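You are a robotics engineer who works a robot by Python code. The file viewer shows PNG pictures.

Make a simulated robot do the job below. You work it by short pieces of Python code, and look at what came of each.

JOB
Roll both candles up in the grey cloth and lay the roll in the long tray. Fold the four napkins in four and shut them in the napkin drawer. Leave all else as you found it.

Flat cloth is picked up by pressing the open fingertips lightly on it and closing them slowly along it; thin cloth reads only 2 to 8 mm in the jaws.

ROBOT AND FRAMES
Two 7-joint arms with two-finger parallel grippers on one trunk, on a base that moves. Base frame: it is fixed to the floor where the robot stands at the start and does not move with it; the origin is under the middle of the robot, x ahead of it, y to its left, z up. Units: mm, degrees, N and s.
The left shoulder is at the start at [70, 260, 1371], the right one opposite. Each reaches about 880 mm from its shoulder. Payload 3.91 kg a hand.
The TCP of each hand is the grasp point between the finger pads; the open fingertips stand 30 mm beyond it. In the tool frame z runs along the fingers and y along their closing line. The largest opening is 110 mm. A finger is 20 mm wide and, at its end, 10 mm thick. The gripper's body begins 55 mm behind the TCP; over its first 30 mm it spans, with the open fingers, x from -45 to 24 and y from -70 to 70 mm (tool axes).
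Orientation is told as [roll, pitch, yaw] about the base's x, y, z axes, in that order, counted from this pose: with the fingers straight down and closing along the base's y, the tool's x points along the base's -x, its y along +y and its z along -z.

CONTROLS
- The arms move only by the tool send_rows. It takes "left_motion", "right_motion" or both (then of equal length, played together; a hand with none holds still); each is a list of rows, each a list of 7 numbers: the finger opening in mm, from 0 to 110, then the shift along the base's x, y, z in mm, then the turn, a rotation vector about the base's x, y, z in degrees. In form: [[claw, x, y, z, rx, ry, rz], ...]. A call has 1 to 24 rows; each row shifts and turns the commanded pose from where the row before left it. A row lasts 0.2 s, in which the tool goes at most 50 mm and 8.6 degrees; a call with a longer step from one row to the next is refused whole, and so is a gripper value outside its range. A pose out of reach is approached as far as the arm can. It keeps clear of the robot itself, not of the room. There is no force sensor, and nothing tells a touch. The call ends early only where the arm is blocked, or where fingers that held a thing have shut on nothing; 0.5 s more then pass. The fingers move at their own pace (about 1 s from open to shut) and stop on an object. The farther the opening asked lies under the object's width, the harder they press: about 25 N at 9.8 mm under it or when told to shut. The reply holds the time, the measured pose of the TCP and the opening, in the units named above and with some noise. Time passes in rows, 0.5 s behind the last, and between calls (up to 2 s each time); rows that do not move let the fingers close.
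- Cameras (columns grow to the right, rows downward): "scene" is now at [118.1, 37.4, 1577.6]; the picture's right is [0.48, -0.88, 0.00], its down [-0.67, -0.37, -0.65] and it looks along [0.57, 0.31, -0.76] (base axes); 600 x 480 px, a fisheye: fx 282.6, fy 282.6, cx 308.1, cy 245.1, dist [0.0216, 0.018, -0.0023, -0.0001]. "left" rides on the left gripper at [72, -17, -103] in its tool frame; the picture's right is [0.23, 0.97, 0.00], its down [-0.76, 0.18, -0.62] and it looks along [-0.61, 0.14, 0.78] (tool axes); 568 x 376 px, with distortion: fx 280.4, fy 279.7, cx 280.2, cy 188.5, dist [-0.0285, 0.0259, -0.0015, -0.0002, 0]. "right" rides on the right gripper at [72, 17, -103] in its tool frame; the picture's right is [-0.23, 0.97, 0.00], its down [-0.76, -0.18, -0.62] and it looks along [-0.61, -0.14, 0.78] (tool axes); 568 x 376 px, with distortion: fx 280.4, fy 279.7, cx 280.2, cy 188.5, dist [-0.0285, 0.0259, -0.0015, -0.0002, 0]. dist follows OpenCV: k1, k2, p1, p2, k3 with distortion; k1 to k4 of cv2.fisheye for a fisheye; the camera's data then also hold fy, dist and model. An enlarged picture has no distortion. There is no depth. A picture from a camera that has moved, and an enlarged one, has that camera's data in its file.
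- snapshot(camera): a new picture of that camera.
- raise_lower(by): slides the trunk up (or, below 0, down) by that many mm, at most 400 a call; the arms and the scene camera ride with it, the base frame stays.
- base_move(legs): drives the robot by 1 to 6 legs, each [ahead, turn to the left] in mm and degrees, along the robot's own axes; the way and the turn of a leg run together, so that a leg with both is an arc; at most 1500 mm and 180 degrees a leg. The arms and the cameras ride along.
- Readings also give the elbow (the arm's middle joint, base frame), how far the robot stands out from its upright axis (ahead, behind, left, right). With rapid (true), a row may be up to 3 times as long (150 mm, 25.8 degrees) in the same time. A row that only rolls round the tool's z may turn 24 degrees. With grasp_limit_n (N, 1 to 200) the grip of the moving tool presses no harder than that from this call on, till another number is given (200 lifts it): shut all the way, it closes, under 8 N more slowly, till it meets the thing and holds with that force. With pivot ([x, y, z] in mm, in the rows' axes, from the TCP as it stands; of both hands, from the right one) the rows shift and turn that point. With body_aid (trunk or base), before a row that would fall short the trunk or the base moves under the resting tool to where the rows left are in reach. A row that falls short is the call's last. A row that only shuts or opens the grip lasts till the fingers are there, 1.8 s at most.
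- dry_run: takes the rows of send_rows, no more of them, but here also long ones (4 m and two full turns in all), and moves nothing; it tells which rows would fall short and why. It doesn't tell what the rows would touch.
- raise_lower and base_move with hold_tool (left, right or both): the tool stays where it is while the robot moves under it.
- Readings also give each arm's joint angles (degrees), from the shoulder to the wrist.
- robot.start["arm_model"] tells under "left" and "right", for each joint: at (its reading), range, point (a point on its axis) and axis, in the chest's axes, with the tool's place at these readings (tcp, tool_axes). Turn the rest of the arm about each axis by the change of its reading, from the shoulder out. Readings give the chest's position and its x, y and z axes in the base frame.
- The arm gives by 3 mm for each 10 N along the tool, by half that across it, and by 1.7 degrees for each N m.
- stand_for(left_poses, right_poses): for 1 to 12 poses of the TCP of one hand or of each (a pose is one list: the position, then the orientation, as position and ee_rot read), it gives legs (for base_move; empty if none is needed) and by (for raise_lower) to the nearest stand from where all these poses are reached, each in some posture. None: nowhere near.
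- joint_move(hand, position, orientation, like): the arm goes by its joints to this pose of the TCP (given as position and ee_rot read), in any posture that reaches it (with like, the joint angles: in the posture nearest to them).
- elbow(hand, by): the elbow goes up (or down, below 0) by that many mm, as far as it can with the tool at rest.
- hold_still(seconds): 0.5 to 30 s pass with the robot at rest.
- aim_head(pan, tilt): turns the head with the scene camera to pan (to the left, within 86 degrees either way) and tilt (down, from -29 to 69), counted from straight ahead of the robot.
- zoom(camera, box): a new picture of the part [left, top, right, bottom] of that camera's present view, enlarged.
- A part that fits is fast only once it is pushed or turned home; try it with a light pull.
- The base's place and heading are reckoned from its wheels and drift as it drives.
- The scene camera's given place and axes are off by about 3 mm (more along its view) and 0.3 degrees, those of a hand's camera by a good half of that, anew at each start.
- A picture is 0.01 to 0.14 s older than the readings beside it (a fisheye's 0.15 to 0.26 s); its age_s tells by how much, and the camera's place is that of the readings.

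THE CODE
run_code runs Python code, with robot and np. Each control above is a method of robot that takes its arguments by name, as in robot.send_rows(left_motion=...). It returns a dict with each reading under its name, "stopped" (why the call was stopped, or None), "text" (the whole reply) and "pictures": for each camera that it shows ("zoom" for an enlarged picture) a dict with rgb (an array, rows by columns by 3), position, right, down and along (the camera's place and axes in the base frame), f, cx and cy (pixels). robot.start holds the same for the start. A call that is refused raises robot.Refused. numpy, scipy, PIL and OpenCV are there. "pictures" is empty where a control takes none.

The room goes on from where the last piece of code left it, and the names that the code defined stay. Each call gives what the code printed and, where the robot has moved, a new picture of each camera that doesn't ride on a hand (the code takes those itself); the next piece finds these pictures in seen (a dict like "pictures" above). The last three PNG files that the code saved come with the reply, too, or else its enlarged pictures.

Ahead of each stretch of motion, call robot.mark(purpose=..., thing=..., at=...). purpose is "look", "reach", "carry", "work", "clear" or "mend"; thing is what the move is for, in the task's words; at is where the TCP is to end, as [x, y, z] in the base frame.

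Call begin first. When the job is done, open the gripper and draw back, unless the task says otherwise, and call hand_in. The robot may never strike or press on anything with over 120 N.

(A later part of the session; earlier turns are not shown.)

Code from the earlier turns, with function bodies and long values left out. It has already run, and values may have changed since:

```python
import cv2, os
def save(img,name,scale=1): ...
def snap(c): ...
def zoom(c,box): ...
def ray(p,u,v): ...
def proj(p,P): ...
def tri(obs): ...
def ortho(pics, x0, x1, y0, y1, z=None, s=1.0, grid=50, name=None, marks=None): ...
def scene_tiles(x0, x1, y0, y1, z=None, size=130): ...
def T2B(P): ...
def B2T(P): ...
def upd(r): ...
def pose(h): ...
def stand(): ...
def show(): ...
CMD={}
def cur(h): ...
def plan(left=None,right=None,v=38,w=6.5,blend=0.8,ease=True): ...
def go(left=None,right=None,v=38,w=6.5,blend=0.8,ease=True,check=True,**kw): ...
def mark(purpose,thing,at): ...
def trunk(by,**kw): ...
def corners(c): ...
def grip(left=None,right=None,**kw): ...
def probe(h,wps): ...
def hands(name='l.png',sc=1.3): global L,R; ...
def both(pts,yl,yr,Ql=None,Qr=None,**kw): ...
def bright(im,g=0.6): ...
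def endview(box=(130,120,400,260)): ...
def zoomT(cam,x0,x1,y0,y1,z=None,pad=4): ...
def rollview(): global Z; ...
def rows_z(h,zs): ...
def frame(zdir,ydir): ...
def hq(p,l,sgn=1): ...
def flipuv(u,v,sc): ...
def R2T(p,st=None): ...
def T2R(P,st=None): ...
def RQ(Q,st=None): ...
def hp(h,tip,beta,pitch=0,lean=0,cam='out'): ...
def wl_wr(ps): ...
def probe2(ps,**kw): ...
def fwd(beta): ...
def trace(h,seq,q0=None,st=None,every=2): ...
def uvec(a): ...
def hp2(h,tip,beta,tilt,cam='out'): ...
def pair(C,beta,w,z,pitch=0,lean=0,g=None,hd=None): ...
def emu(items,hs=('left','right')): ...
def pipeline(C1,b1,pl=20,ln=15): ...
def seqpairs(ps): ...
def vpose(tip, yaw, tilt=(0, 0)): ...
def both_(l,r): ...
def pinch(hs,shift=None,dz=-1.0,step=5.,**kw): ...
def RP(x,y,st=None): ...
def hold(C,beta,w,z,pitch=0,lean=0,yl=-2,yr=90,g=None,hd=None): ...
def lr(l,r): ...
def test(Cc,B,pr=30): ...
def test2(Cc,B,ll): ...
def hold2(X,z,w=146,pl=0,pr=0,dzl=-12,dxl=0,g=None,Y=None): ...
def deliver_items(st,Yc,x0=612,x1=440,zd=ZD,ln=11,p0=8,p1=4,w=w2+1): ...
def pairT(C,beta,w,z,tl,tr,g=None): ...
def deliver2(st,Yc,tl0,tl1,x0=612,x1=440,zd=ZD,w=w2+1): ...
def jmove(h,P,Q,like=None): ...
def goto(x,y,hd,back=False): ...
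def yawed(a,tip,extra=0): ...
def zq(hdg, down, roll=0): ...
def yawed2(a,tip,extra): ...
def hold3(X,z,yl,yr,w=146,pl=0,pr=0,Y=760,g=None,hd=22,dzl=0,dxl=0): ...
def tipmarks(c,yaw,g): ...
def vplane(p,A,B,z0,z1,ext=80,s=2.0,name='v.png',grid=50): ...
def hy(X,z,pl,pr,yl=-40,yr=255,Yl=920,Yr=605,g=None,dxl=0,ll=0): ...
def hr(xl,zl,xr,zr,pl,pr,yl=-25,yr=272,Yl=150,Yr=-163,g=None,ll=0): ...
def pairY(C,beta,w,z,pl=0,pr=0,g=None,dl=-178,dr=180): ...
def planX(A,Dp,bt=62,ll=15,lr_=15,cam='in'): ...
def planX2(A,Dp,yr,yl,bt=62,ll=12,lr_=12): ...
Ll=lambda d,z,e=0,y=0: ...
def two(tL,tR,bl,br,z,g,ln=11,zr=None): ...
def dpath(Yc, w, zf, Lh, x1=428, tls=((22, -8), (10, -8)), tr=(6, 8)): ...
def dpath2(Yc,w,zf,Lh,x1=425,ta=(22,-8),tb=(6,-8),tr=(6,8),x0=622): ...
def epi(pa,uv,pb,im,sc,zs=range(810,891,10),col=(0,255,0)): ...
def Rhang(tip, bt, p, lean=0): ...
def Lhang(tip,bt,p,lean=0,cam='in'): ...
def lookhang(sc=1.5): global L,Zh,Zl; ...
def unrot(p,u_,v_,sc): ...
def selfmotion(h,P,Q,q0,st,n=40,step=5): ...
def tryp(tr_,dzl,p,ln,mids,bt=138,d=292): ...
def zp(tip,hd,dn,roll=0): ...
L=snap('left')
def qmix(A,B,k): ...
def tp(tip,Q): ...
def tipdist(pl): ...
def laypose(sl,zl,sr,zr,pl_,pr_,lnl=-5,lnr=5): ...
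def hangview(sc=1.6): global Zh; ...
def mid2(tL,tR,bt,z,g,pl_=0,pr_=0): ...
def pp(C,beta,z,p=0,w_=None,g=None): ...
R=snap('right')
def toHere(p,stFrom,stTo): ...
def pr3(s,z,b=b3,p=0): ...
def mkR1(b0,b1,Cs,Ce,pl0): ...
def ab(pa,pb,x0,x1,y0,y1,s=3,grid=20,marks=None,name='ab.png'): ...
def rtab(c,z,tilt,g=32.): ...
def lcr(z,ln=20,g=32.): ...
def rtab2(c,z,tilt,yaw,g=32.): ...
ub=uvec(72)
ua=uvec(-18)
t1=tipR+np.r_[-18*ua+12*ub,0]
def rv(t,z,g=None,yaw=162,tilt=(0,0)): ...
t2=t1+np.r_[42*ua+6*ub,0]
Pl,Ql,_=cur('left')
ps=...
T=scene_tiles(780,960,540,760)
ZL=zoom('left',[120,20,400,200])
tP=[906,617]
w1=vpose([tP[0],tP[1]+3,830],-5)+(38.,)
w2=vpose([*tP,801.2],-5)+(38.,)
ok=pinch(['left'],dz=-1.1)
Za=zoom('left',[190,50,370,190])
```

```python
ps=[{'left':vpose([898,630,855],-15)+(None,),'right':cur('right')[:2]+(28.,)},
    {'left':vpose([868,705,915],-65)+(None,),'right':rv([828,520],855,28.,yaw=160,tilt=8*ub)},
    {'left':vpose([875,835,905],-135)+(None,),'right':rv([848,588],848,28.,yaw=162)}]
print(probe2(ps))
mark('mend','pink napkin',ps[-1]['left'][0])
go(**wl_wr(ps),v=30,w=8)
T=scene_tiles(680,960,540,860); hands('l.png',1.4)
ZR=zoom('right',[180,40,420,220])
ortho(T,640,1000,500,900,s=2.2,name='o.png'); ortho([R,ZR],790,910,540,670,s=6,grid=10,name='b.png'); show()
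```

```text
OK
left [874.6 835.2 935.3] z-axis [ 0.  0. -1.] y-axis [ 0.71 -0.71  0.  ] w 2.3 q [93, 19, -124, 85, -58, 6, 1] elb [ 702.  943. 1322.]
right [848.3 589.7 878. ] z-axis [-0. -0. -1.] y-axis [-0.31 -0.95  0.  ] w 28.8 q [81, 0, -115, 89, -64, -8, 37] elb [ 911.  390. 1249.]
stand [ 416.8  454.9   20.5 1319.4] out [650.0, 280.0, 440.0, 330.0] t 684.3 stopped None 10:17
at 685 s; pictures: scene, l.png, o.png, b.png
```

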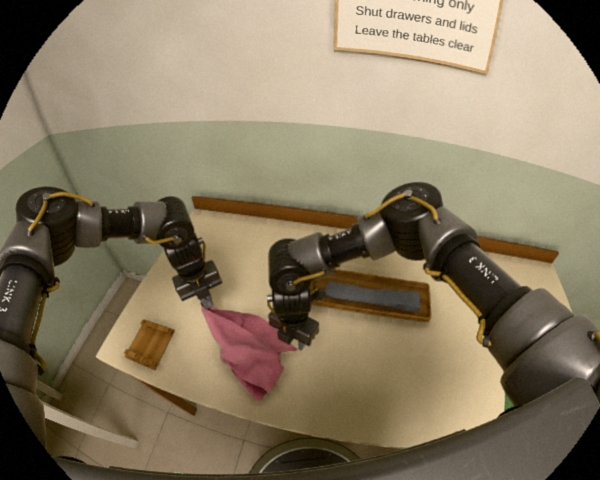

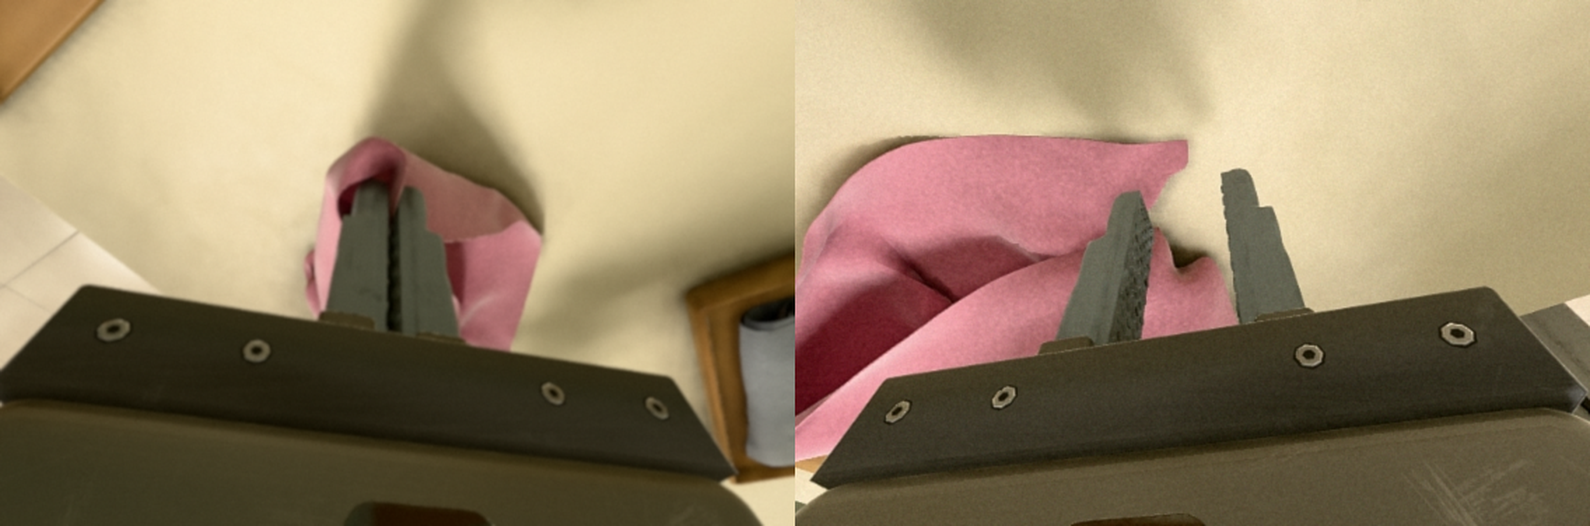

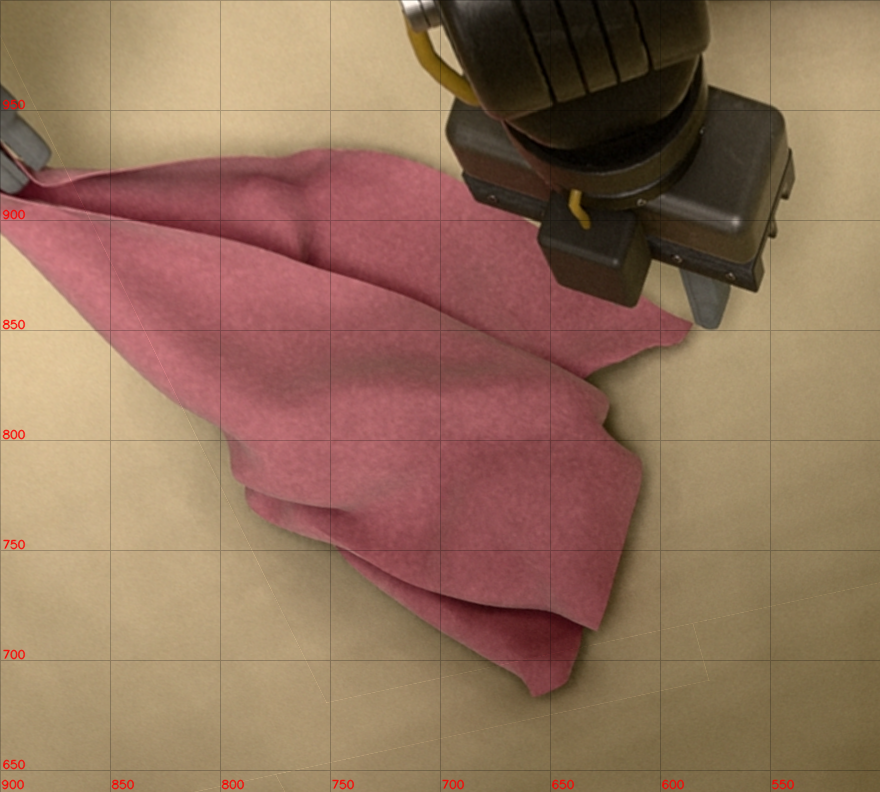

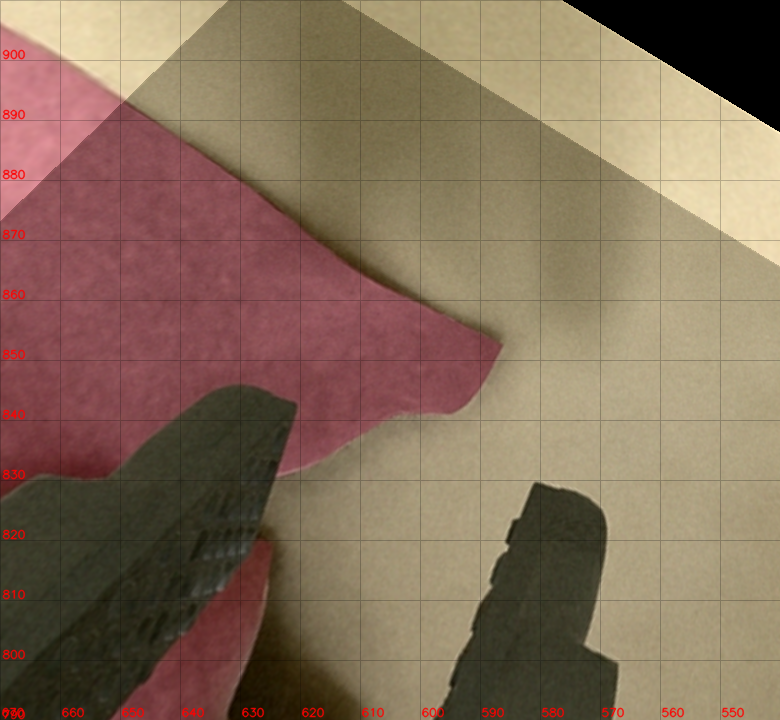

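```python
tQ=np.array([852.5,586.5])+23*uvec(60)+3.5*uvec(150)
w1=rv(tQ,820,26.,yaw=150); w2=rv(tQ,801.2,26.,yaw=150)
mark('mend','pink napkin',w2[0])
go(right=[w1,w2],v=22)
ok=pinch(['right'],dz=-1.1,step=4.)
Za=zoom('right',[190,50,370,190]); save(Za['rgb'],'l.png',1.4); print(ok); show()
```

```text
right off by [0.5 2.2 1.4]
{'right': (2.3, [0.5, 2.2, 1.4])}
True
left [874.5 835.6 935.1] z-axis [ 0.  0. -1.] y-axis [ 0.71 -0.71  0.  ] w 2.3 q [93, 19, -124, 85, -58, 6, 1] elb [ 702.  943. 1322.]
right [861.5 610.4 831.5] z-axis [-0.  0. -1.] y-axis [-0.5  -0.87  0.  ] w 2.3 q [75, -4, -116, 75, -62, -8, 40] elb [ 892.  407. 1210.]
stand [ 416.4  455.    20.5 1319.4] out [650.0, 280.0, 440.0, 320.0] t 697.3 stopped None 10:18
at 697 s; pictures: scene, l.png
```

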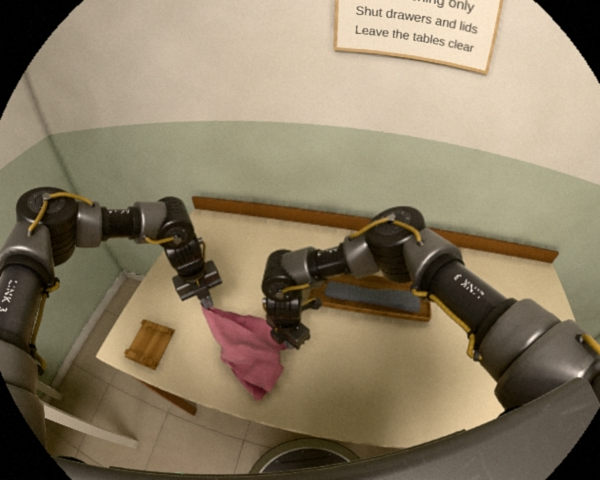

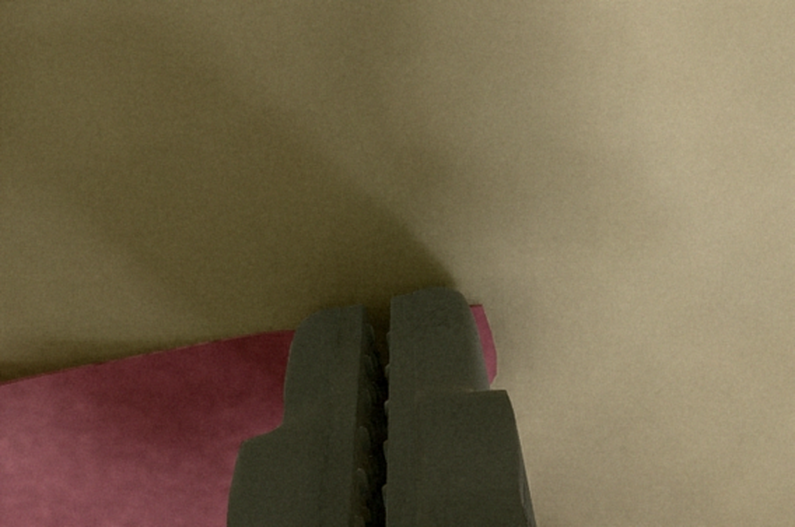

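```python
bt=80; u=uvec(bt); f=fwd(bt); N=np.array([800,640.]); hw=137
def hp(s,z,p=0,hw_=None,g=None,lat=0,pr=None,zr=None):
    hw_=hw if hw_ is None else hw_; C=N+s*f+lat*u
    return {'left':vpose([*(C+hw_*u),z],bt-270,p*f)+(g,),'right':vpose([*(C-hw_*u),z if zr is None else zr],bt+90,(p if pr is None else pr)*f)+(g,)}
st=stand(); stH=(st[0],st[1],st[2],st[3]+105)
m1={'left':vpose([872,820,930],-160)+(None,),'right':rv([842,580],900,None,yaw=158)}
H0=hp(20,1060,-5); H1=hp(20,1165,-5)
FOLD=[hp(-10,1145,-5),hp(50,1105,0),hp(165,990,5),hp(185,965,5),hp(160,935,5),hp(50,840,10),hp(20,810,15)]
print(probe2([m1,H0]))
print(emu([(st,m1),(st,H0),(stH,H1)]+[(stH,p) for p in FOLD]))
print(tipdist(plan(**wl_wr([m1,H0]),v=30)))
```

```text
OK
every row is in reach
[248, 245, 243, 244, 247, 251, 256, 261, 266, 271, 274]
at 697 s; pictures: scene
```

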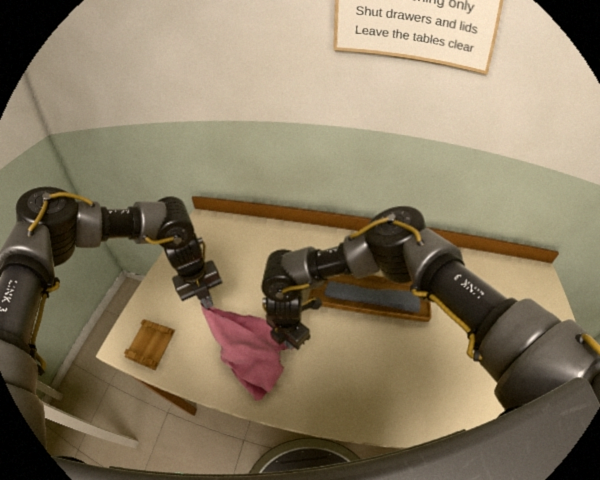

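```python
mark('mend','pink napkin',H1['right'][0])
go(**wl_wr([m1,H0]),v=30)
trunk(105); CMD['left'][2]=0.; CMD['right'][2]=0.
hangview(); hands('l.png',1.4); show()
```

```text
left [ 846.4  772.3 1194. ] z-axis [-0.09  0.02 -1.  ] y-axis [-0.17 -0.99  0.  ] w 2.3 q [114, 14, -123, 100, -63, 22, -37] elb [ 696.  906. 1559.]
right [ 799.6  503.7 1193.7] z-axis [-0.09  0.01 -1.  ] y-axis [-0.18 -0.98  0.  ] w 1.8 q [106, 14, -103, 127, -69, 10, 53] elb [ 933.  300. 1522.]
stand [ 417.6  455.2   20.5 1423.6] out [620.0, 280.0, 400.0, 400.0] t 702.0 stopped None 10:19
at 704 s; pictures: scene, zs.png, v.png, l.png
```

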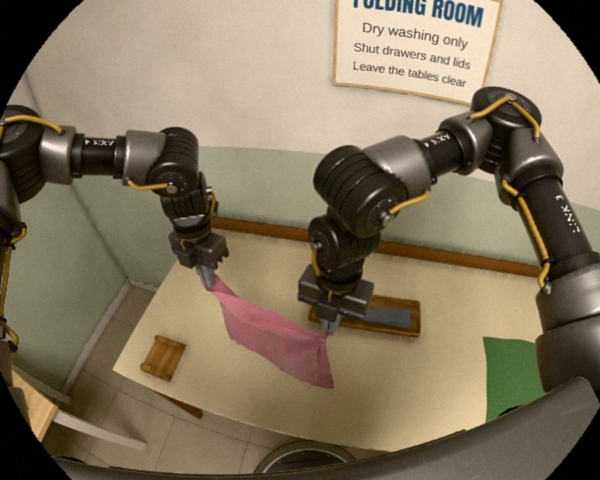

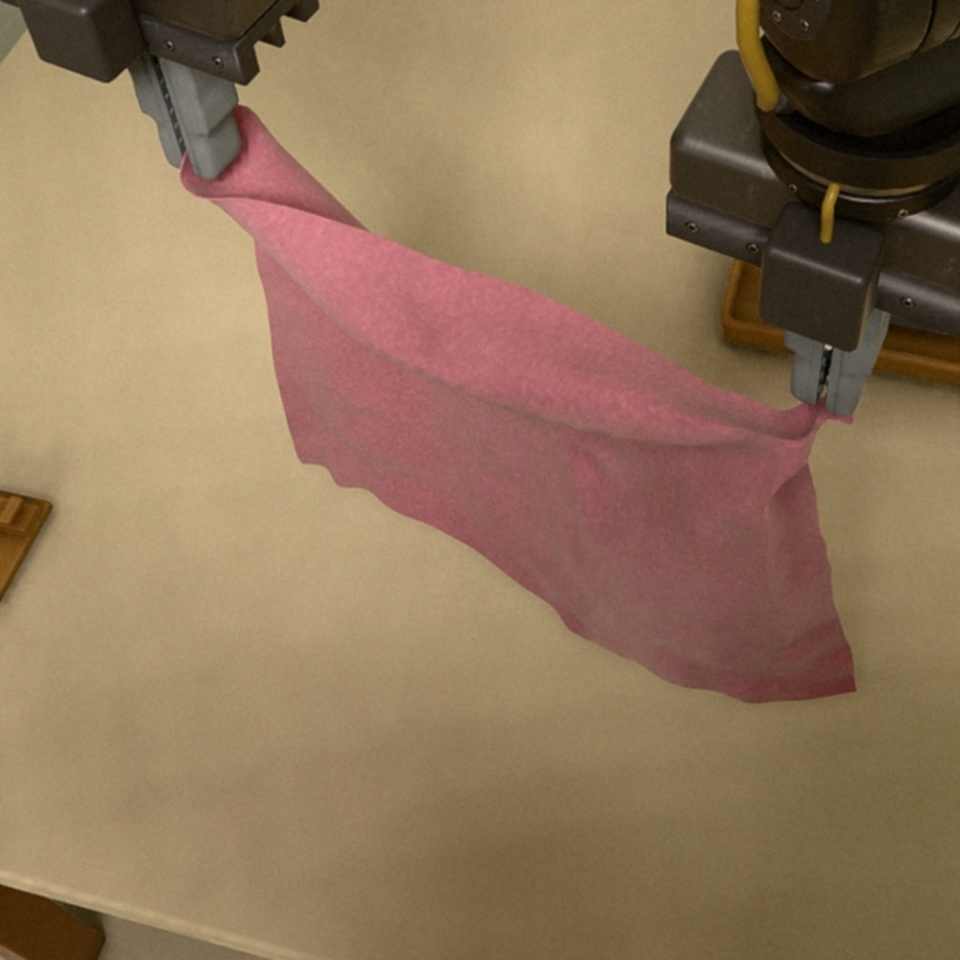

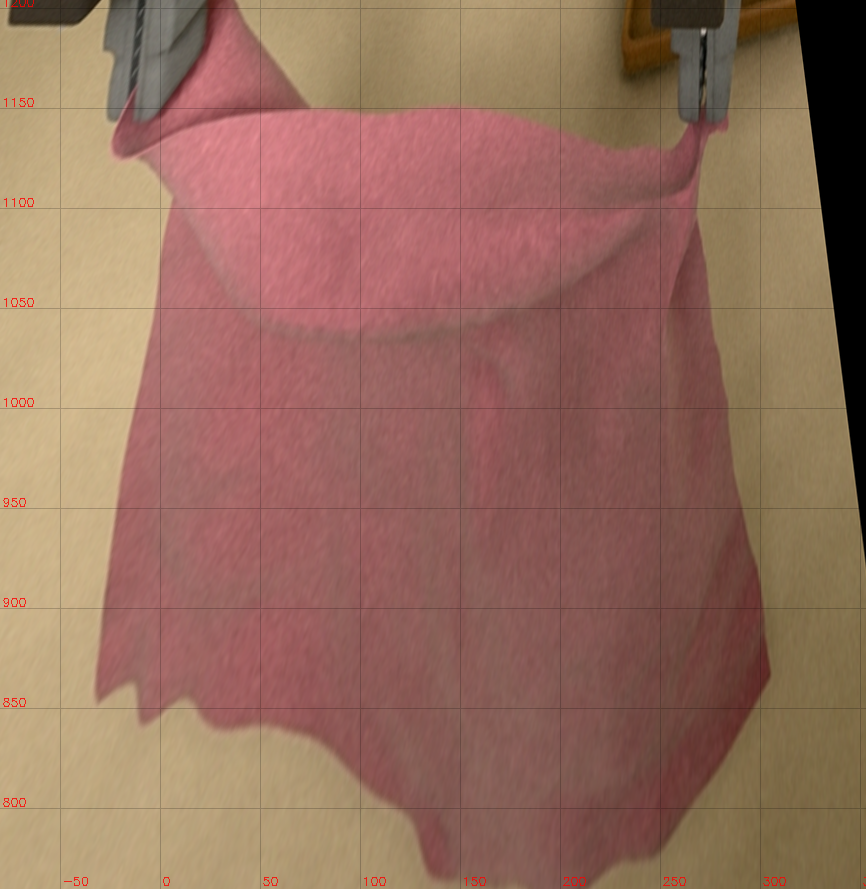

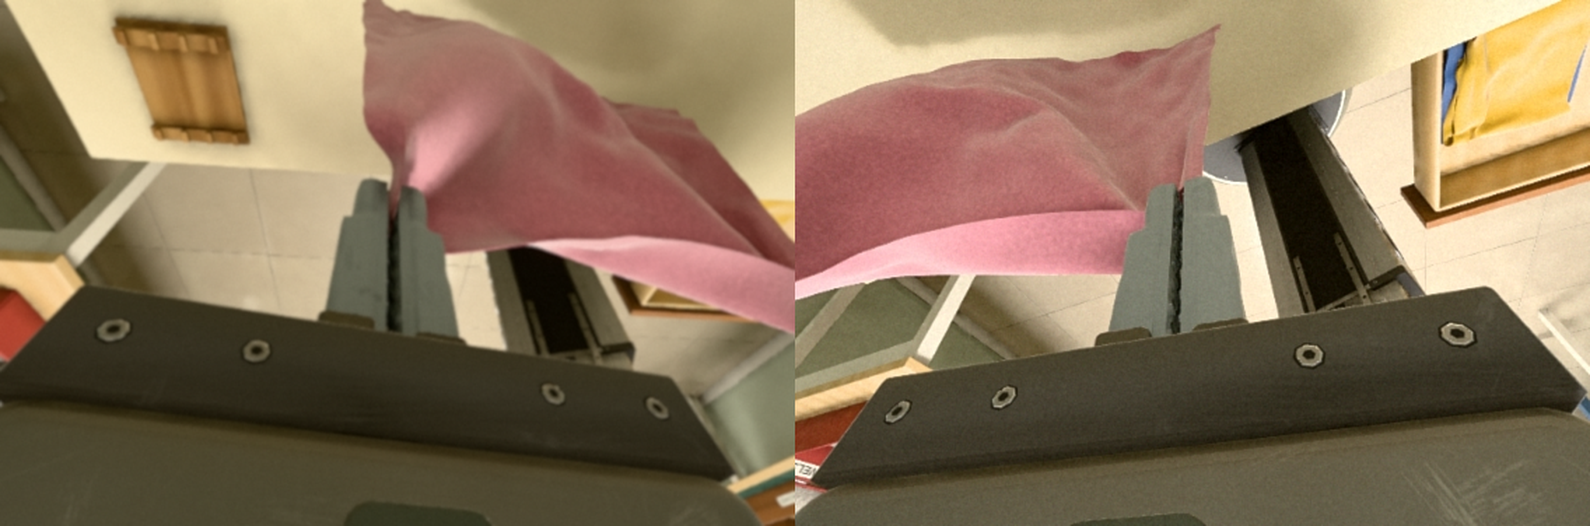

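```python
hw=146
P=hp(-10,1162,-5)
mark('work','pink napkin',P['right'][0])
go(**wl_wr([P]),v=15)
hangview(); hands('l.png',1.4); show()
```

```text
STOPPED stopped in row 4 (right hand): the held thing left the tool; the commanded pose is now the measured one
Traceback (most recent call last):
  File "code256", line 4, in <module>
    go(**wl_wr([P]),v=15)
    ~~^^^^^^^^^^^^^^^^^^^
  File "code10", line 66, in go
    return play(plan(left,right,v,w,blend,ease),check=check,**kw)
  File "code10", line 60, in play
    print('STOPPED',r['stopped']); sync(*seqs.keys()); raise RuntimeError('stopped')
                                                       ^^^^^^^^^^^^^^^^^^^^^^^^^^^^^
RuntimeError: stopped
at 705 s; pictures: scene
```

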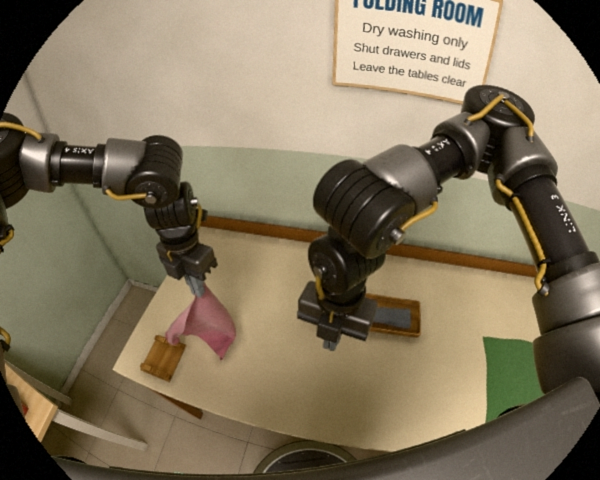

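```python
CMD['left'][2]=0.
show()
S=snap('scene'); tl=pose('left')[0]+30*pose('left')[1][:,2]
uv=proj(S,T2B([tl,[tl[0],tl[1],780]])); c=uv.mean(0); r_=65
Zh=zoom('scene',[c[0]-r_,c[1]-r_,c[0]+r_,c[1]+r_]); save(bright(Zh['rgb'],.85),'zs.png',1.6)
hands('l.png',1.4); print(tl)
```

```text
left [ 817.9  784.5 1193. ] z-axis [-0.08  0.02 -1.  ] y-axis [-0.17 -0.99 -0.  ] w 2.3 q [114, 18, -123, 107, -63, 19, -34] elb [ 680.  929. 1561.]
right [ 767.   496.4 1192.8] z-axis [-0.09  0.02 -1.  ] y-axis [-0.17 -0.98 -0.  ] w 0.2 q [106, 12, -102, 134, -69, 8, 61] elb [ 930.  312. 1522.]
stand [ 416.9  454.9   20.5 1423.6] out [600.0, 280.0, 430.0, 390.0] t 705.1 stopped stopped in row 4 (right hand): the held thing left the tool; the commanded pose is now the measured one 10:21
[ 815.47  785.07 1163.11]
at 708 s; pictures: zs.png, l.png
```

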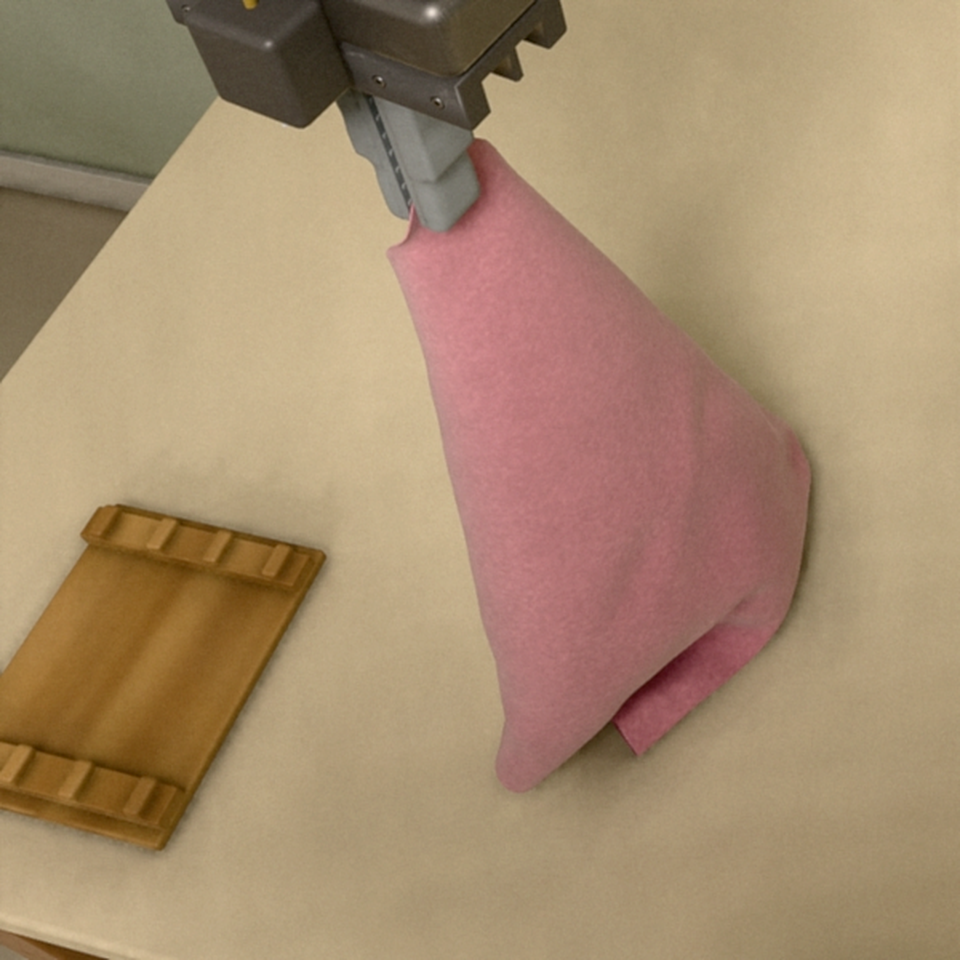

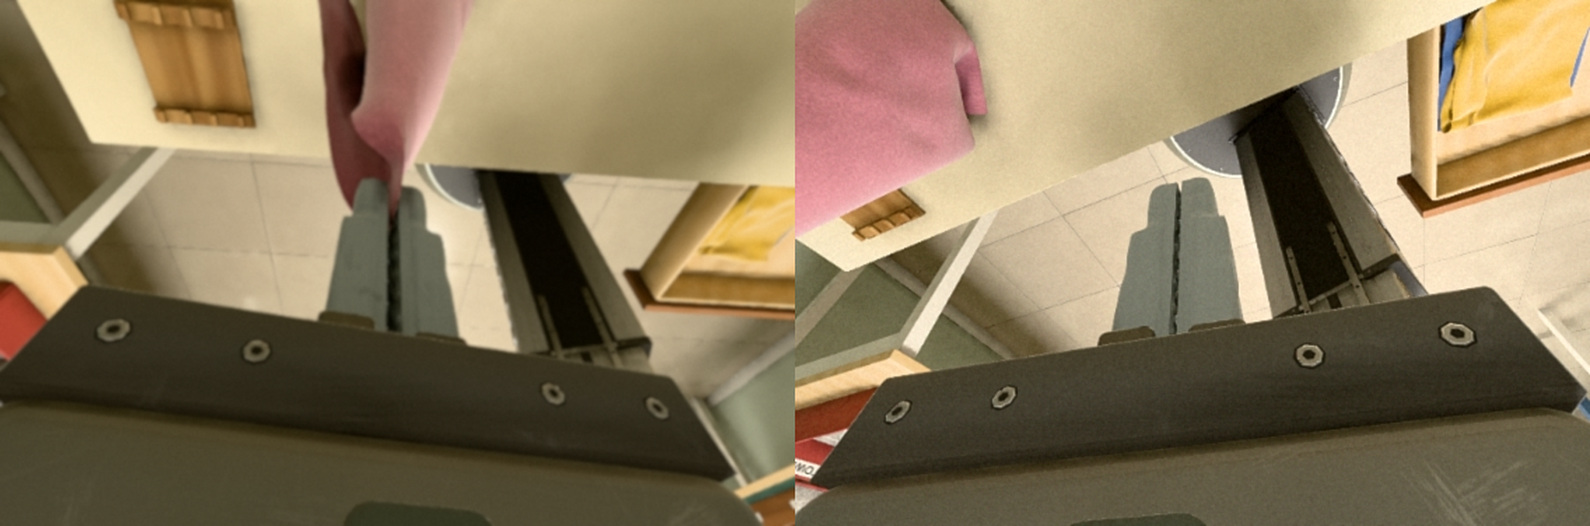

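```python
ps=[vpose([835,790,1235],-160)+(None,),vpose([870,770,1285],-100)+(None,),vpose([890,750,1290],-30)+(None,)]
print(probe('left',ps))
CMD['right'][2]=0.
rp=vpose([790,420,1060],150)+(50.,)
print(probe('right',[rp]))
mark('mend','pink napkin',ps[-1][0])
go(left=ps,right=[rp],v=30,w=8)
def coneview(h='left',sc=1.6,r_=None):
    global Zh
    S=snap('scene'); tl=pose(h)[0]+30*pose(h)[1][:,2]
    uv=proj(S,T2B([tl,[tl[0],tl[1],tl[2]-480]])); c=uv.mean(0); r_=np.abs(uv[1]-uv[0]).max()/2+28 if r_ is None else r_
    Zh=zoom('scene',[c[0]-r_,c[1]-r_,c[0]+r_,c[1]+r_]); save(bright(Zh['rgb'],.85),'zs.png',sc)
robot.hold_still(seconds=1.0)
coneview(); hands('l.png',1.4); show()
```

```text
OK
OK
left [ 890.   749.9 1319.6] z-axis [-0. -0. -1.] y-axis [ 0.5   0.86 -0.01] w 2.3 q [124, 11, -116, 90, -71, 33, 117] elb [ 680.  876. 1620.]
right [ 789.4  419.8 1089.9] z-axis [ 0.  0. -1.] y-axis [-0.5  -0.87 -0.01] w 49.9 q [95, 19, -116, 137, -70, -15, 75] elb [ 949.  272. 1440.]
stand [ 416.7  455.    20.5 1423.7] out [600.0, 280.0, 380.0, 440.0] t 715.2 stopped None 10:22
at 717 s; pictures: scene, zs.png, l.png
```

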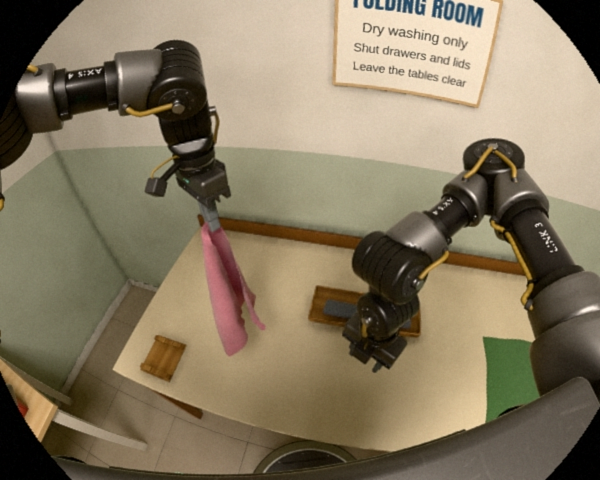

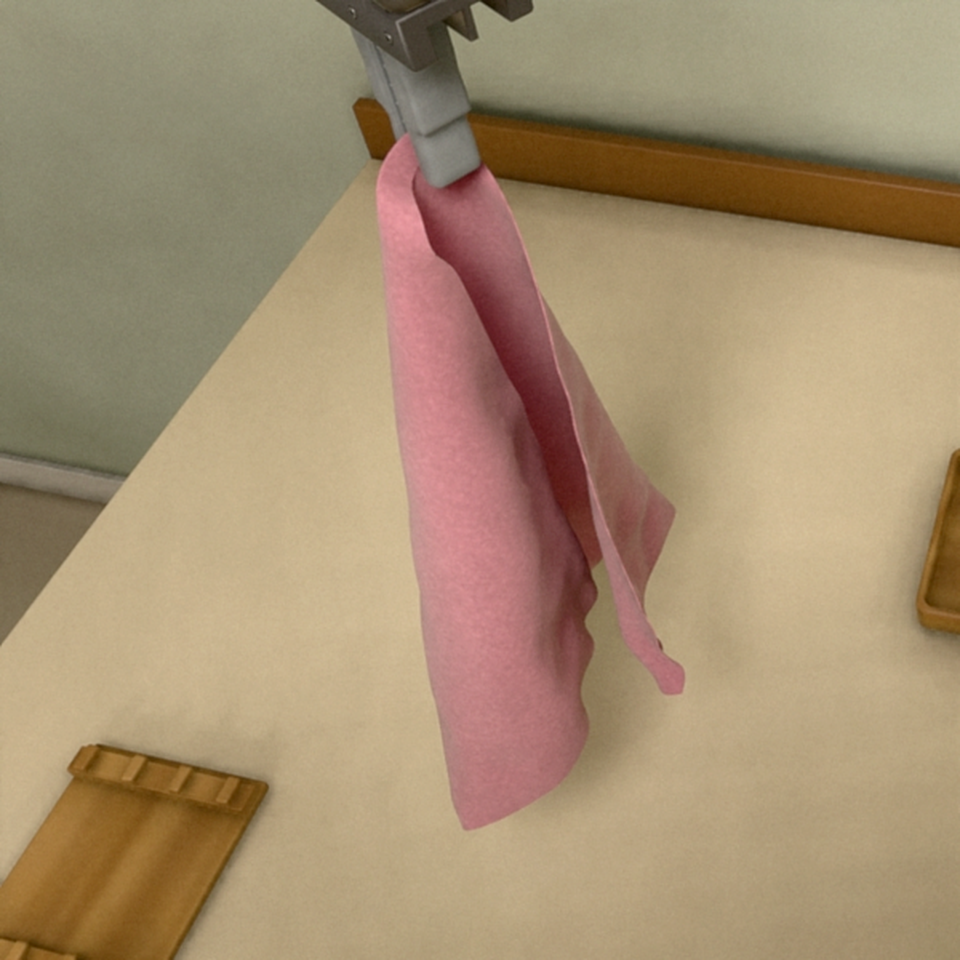

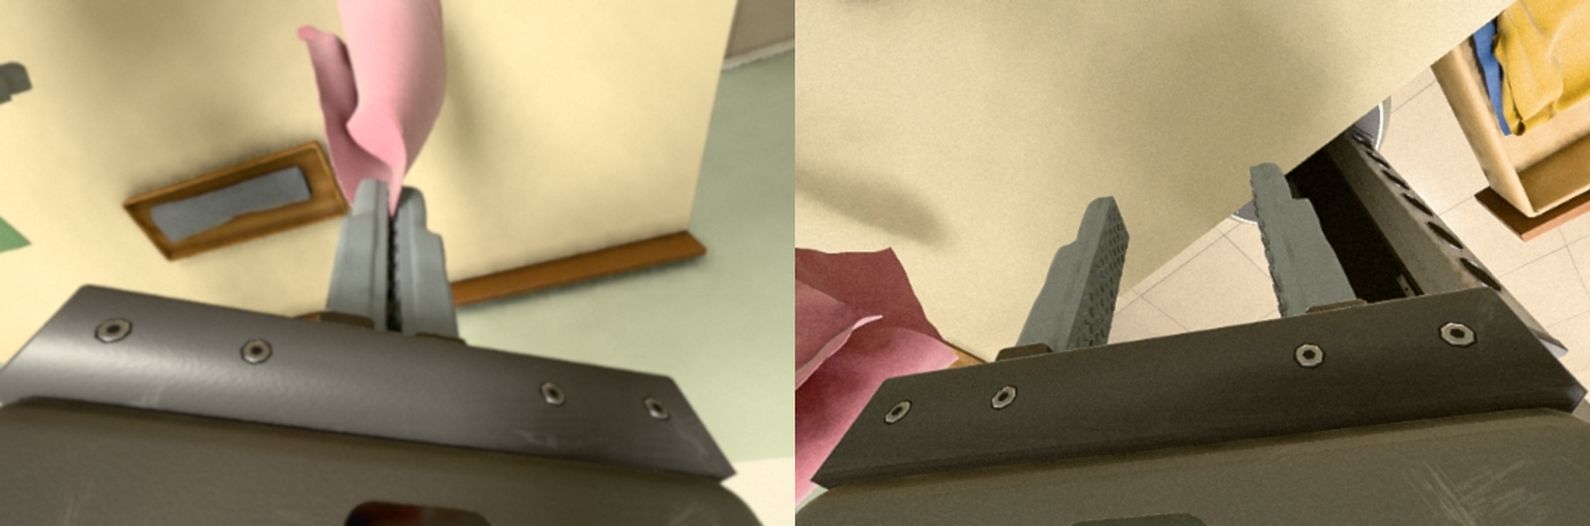

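```python
ZL=zoom('left',[190,0,310,110]); ZR=zoom('right',[0,165,130,290]); ZS=zoom('scene',[225,270,290,345])
save(bright(ZS['rgb'],.85),'zs.png',1.5); save(ZL['rgb'],'zl.png',1.6); save(ZR['rgb'],'zr.png',1.6)
X,e=tri([(Zh,675/1.6,692/1.6),(L,303/1.4,30/1.4),(R,(881-795)/1.4,318/1.4)]); print(B2T(X).round(1),np.round(e,1))
print(ZS['rgb'].shape,ZL['rgb'].shape,ZR['rgb'].shape)
```

```text
[843.2 675.7 994.5] [5.7 4.9 1.5]
(600, 600, 3) (377, 568, 3) (377, 568, 3)
at 719 s; pictures: zs.png, zl.png, zr.png
```

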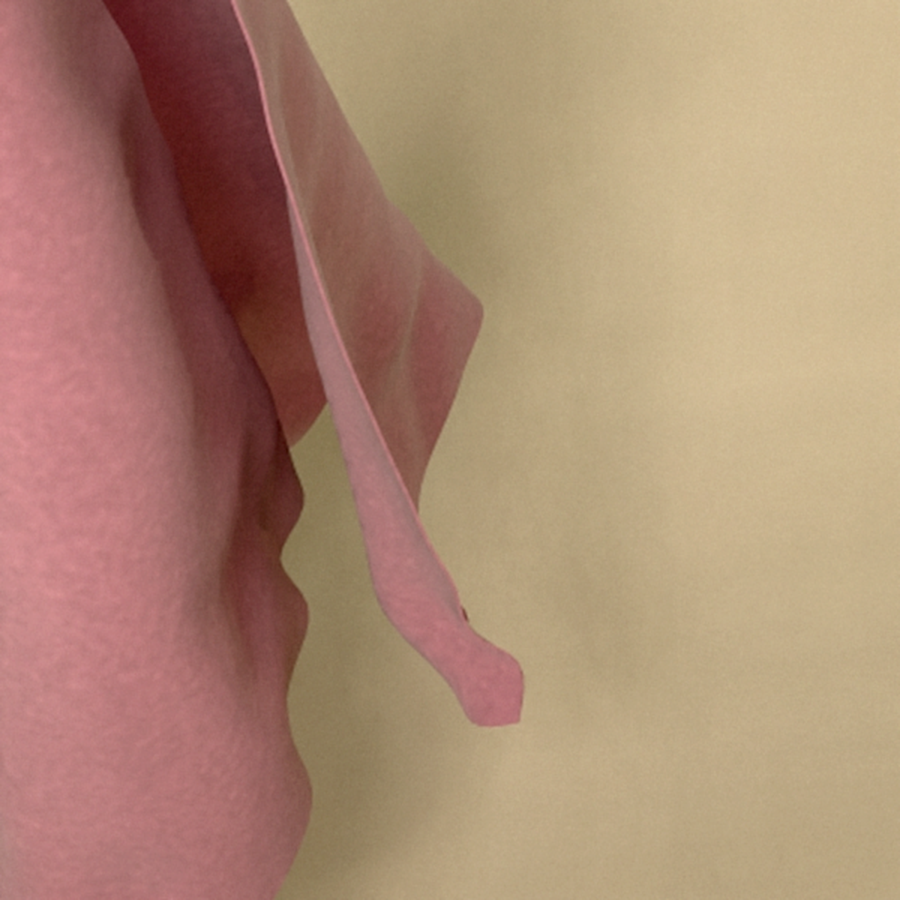

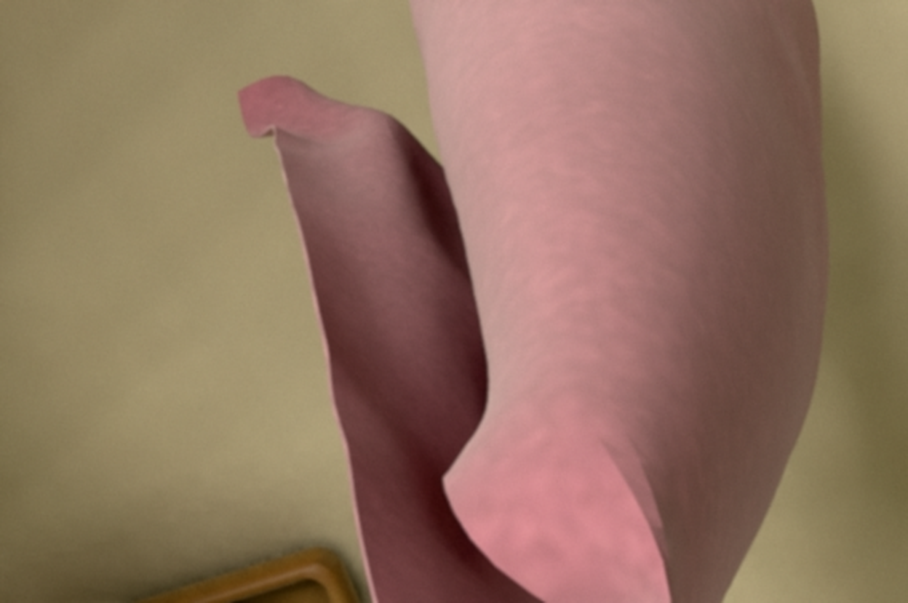

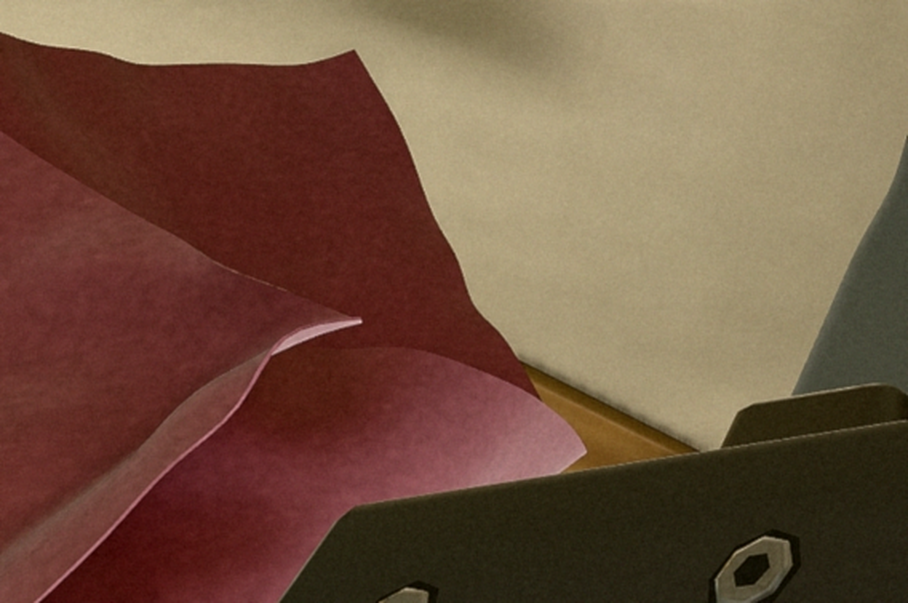

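```python
def T3(*obs):
    X,e=tri(list(obs)); return B2T(X).round(1),np.round(e,1)
print('tip',T3((ZS,520/1.5,722/1.5),(ZL,240/1.6,93/1.6),(ZR,361/1.6,321/1.6)))
print('kink',T3((ZS,465/1.5,622/1.5),(ZL,275/1.6,130/1.6),(ZR,270/1.6,354/1.6)))
im=cv2.resize(np.ascontiguousarray(bright(ZS['rgb'],.85)).astype(np.uint8),None,fx=1.5,fy=1.5,interpolation=cv2.INTER_CUBIC)
o=np.array(ZR['position']); print('right cam',B2T(o).round())
for (u_,v_),col in zip([(361,321),(290,295),(215,263),(110,197),(0,130),(225,422),(120,520),(40,598)],[(0,255,0),(0,0,255),(255,255,0),(0,255,255),(255,255,255),(255,0,0),(0,0,0),(255,128,0)]):
    d=ray(ZR,u_/1.6,v_/1.6)[0]
    for t in range(320,460,10):
        P=o+d*t; q=proj(ZS,P.reshape(1,3))[0]*1.5
        cv2.circle(im,(int(q[0]),int(q[1])),2,col,-1); cv2.putText(im,str(t),(int(q[0])+4,int(q[1])+4),0,.35,col,1)
    print((u_,v_),[B2T(o+d*t).round().tolist() for t in (340,360,380,400)])
save(im,'zs.png')
```

```text
tip (array([ 838.4,  669.7, 1000.8]), array([1. , 1.8, 1. ]))
kink (array([ 848.4,  680.2, 1013.8]), array([5.2, 2.8, 3.8]))
right cam [ 843.  368. 1193.]
(361, 321) [[838.0, 655.0, 1011.0], [837.0, 672.0, 1000.0], [837.0, 689.0, 989.0], [837.0, 706.0, 978.0]]
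(290, 295) [[850.0, 656.0, 1012.0], [851.0, 673.0, 1001.0], [851.0, 689.0, 991.0], [852.0, 706.0, 980.0]]
(215, 263) [[863.0, 656.0, 1013.0], [865.0, 672.0, 1002.0], [866.0, 689.0, 991.0], [867.0, 706.0, 981.0]]
(110, 197) [[883.0, 653.0, 1012.0], [885.0, 670.0, 1001.0], [888.0, 686.0, 990.0], [890.0, 703.0, 980.0]]
(0, 130) [[901.0, 650.0, 1012.0], [905.0, 666.0, 1001.0], [908.0, 683.0, 990.0], [912.0, 699.0, 980.0]]
(225, 422) [[845.0, 668.0, 1033.0], [845.0, 686.0, 1023.0], [845.0, 703.0, 1014.0], [845.0, 721.0, 1005.0]]
(120, 520) [[847.0, 677.0, 1051.0], [848.0, 695.0, 1043.0], [848.0, 714.0, 1035.0], [848.0, 732.0, 1027.0]]
(40, 598) [[849.0, 683.0, 1065.0], [849.0, 702.0, 1058.0], [850.0, 720.0, 1050.0], [850.0, 739.0, 1043.0]]
at 719 s; pictures: zs.png
```

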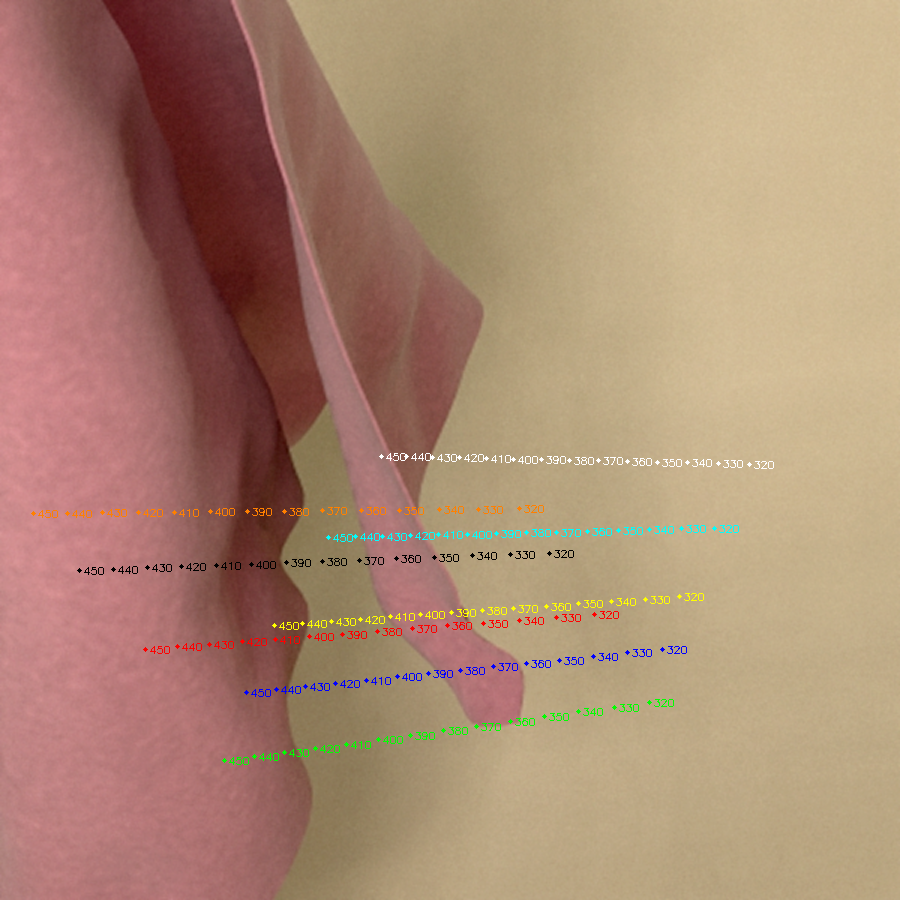

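```python
tipg=np.array([877,699,1005.])
for hd,dn in((36,22),(36,35),(45,25)):
  for roll in(0,180):
    Q=zq(hd,dn,roll); G=(tipg-30*Q[:,2],Q,30.); PRE=(tipg-105*Q[:,2],Q,30.)
    print(hd,dn,roll,probe('right',[PRE,G]))
show()
```

```text
36 22 0 OK
36 22 180 [ 794.  532. 1067.] and would fall short: row 8, 9, 10, 11, 12, 13, 14, 15 (row 8: joint 2, 5 at its end (1 is at the shoulder); short by 4.0 mm and 2.0 degrees; another posture of the arm reaches the last pose
36 35 0 [ 804.  606. 1070.] right hand would fall short: row 16, 17, 18, 19 (row 16: joint 5, 7 at its end (1 is at the shoulder); short by 12.0 mm and 7.0 degrees; another posture of the arm reaches the last pose
36 35 180 [ 803.  587. 1072.] right hand would fall short: row 10, 11, 12, 13 (row 10: joint 2, 5 at its end (1 is at the shoulder); short by 9.0 mm and 4.0 degrees; another posture of the arm reaches the last pose
45 25 0 OK
45 25 180 [ 801.  540. 1067.] t hand would fall short: row 9, 10, 11, 12, 13, 14, 15 (row 9: joint 2, 5 at its end (1 is at the shoulder); short by 4.0 mm and 2.0 degrees; another posture of the arm reaches the last pose
left [ 890.   749.9 1319.6] z-axis [-0. -0. -1.] y-axis [ 0.5   0.86 -0.01] w 2.3 q [124, 11, -116, 90, -71, 33, 117] elb [ 680.  876. 1620.]
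right [ 789.4  419.8 1089.9] z-axis [ 0.  0. -1.] y-axis [-0.5  -0.87 -0.01] w 49.9 q [95, 19, -116, 137, -70, -15, 75] elb [ 949.  272. 1440.]
stand [ 416.7  455.    20.5 1423.7] out [600.0, 280.0, 380.0, 440.0] t 715.2 stopped None 10:26
at 719 s; pictures: scene
```

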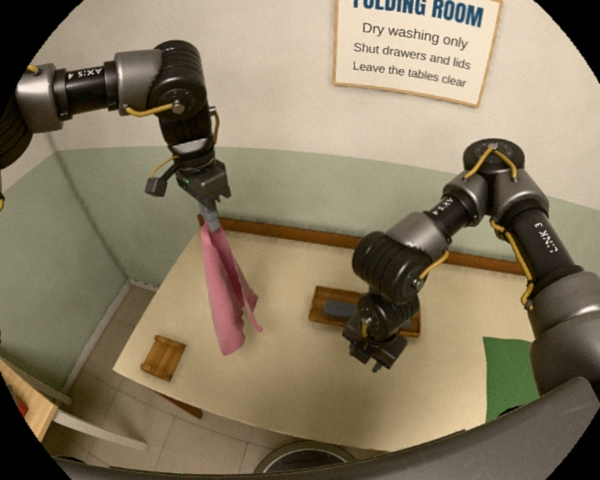

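```python
Q=zq(40,23,0); G=(tipg-30*Q[:,2],Q,30.); PRE=(tipg-105*Q[:,2],Q,30.)
bt=80; u=uvec(bt); f=fwd(bt); N=np.array([800,640.])
def hp(s,z,p=0,hw_=143,g=None,lat=0,pr=None,zr=None,ln=0):
    C=N+s*f+lat*u
    return {'left':vpose([*(C+hw_*u),z],bt-270,p*f)+(g,),'right':hp2('right',[*(C-hw_*u),z if zr is None else zr],bt,(p if pr is None else pr)*f+ln*u)+(g,)}
Lc=cur('left')[:2]+(None,)
m=[{'left':Lc,'right':PRE},{'left':Lc,'right':G},
   {'left':vpose([875,770,1240],-100)+(None,),'right':zp([840,600,1030],55,50)+(None,)},hp(20,1165,-5,zr=1140,pr=5)]
print(probe2(m))
mark('mend','pink napkin',G[0])
go(right=[PRE],v=34,w=8)
ZS=zoom('scene',[225,270,300,360]); R=snap('right'); ZL=zoom('left',[150,0,310,120])
save(bright(ZS['rgb'],.85),'zs.png',1.5); save(R['rgb'][::-1,::-1],'r.png',1.8); save(ZL['rgb'],'zl.png',1.6); show()
```

```text
right[ 817.  556. 1091.] of 24  row 19, 20, 21, 22, 23, 24 (row 19: the arm would meet the robot's body; short by 17.0 mm and 5.0 degrees; another posture of the arm reaches the last pose
left [ 889.4  749.9 1320.2] z-axis [-0. -0. -1.] y-axis [ 0.5   0.86 -0.01] w 2.3 q [124, 11, -116, 90, -71, 33, 117] elb [ 680.  876. 1621.]
right [ 802.4  636.9 1047.1] z-axis [ 0.71  0.59 -0.39] y-axis [-0.64  0.77 -0.  ] w 29.9 q [12, 5, -80, 111, 69, -42, -13] elb [ 655.  261. 1054.]
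stand [ 416.4  455.4   20.5 1424. ] out [600.0, 280.0, 380.0, 330.0] t 723.7 stopped None 10:27
at 724 s; pictures: scene, zs.png, r.png, zl.png
```

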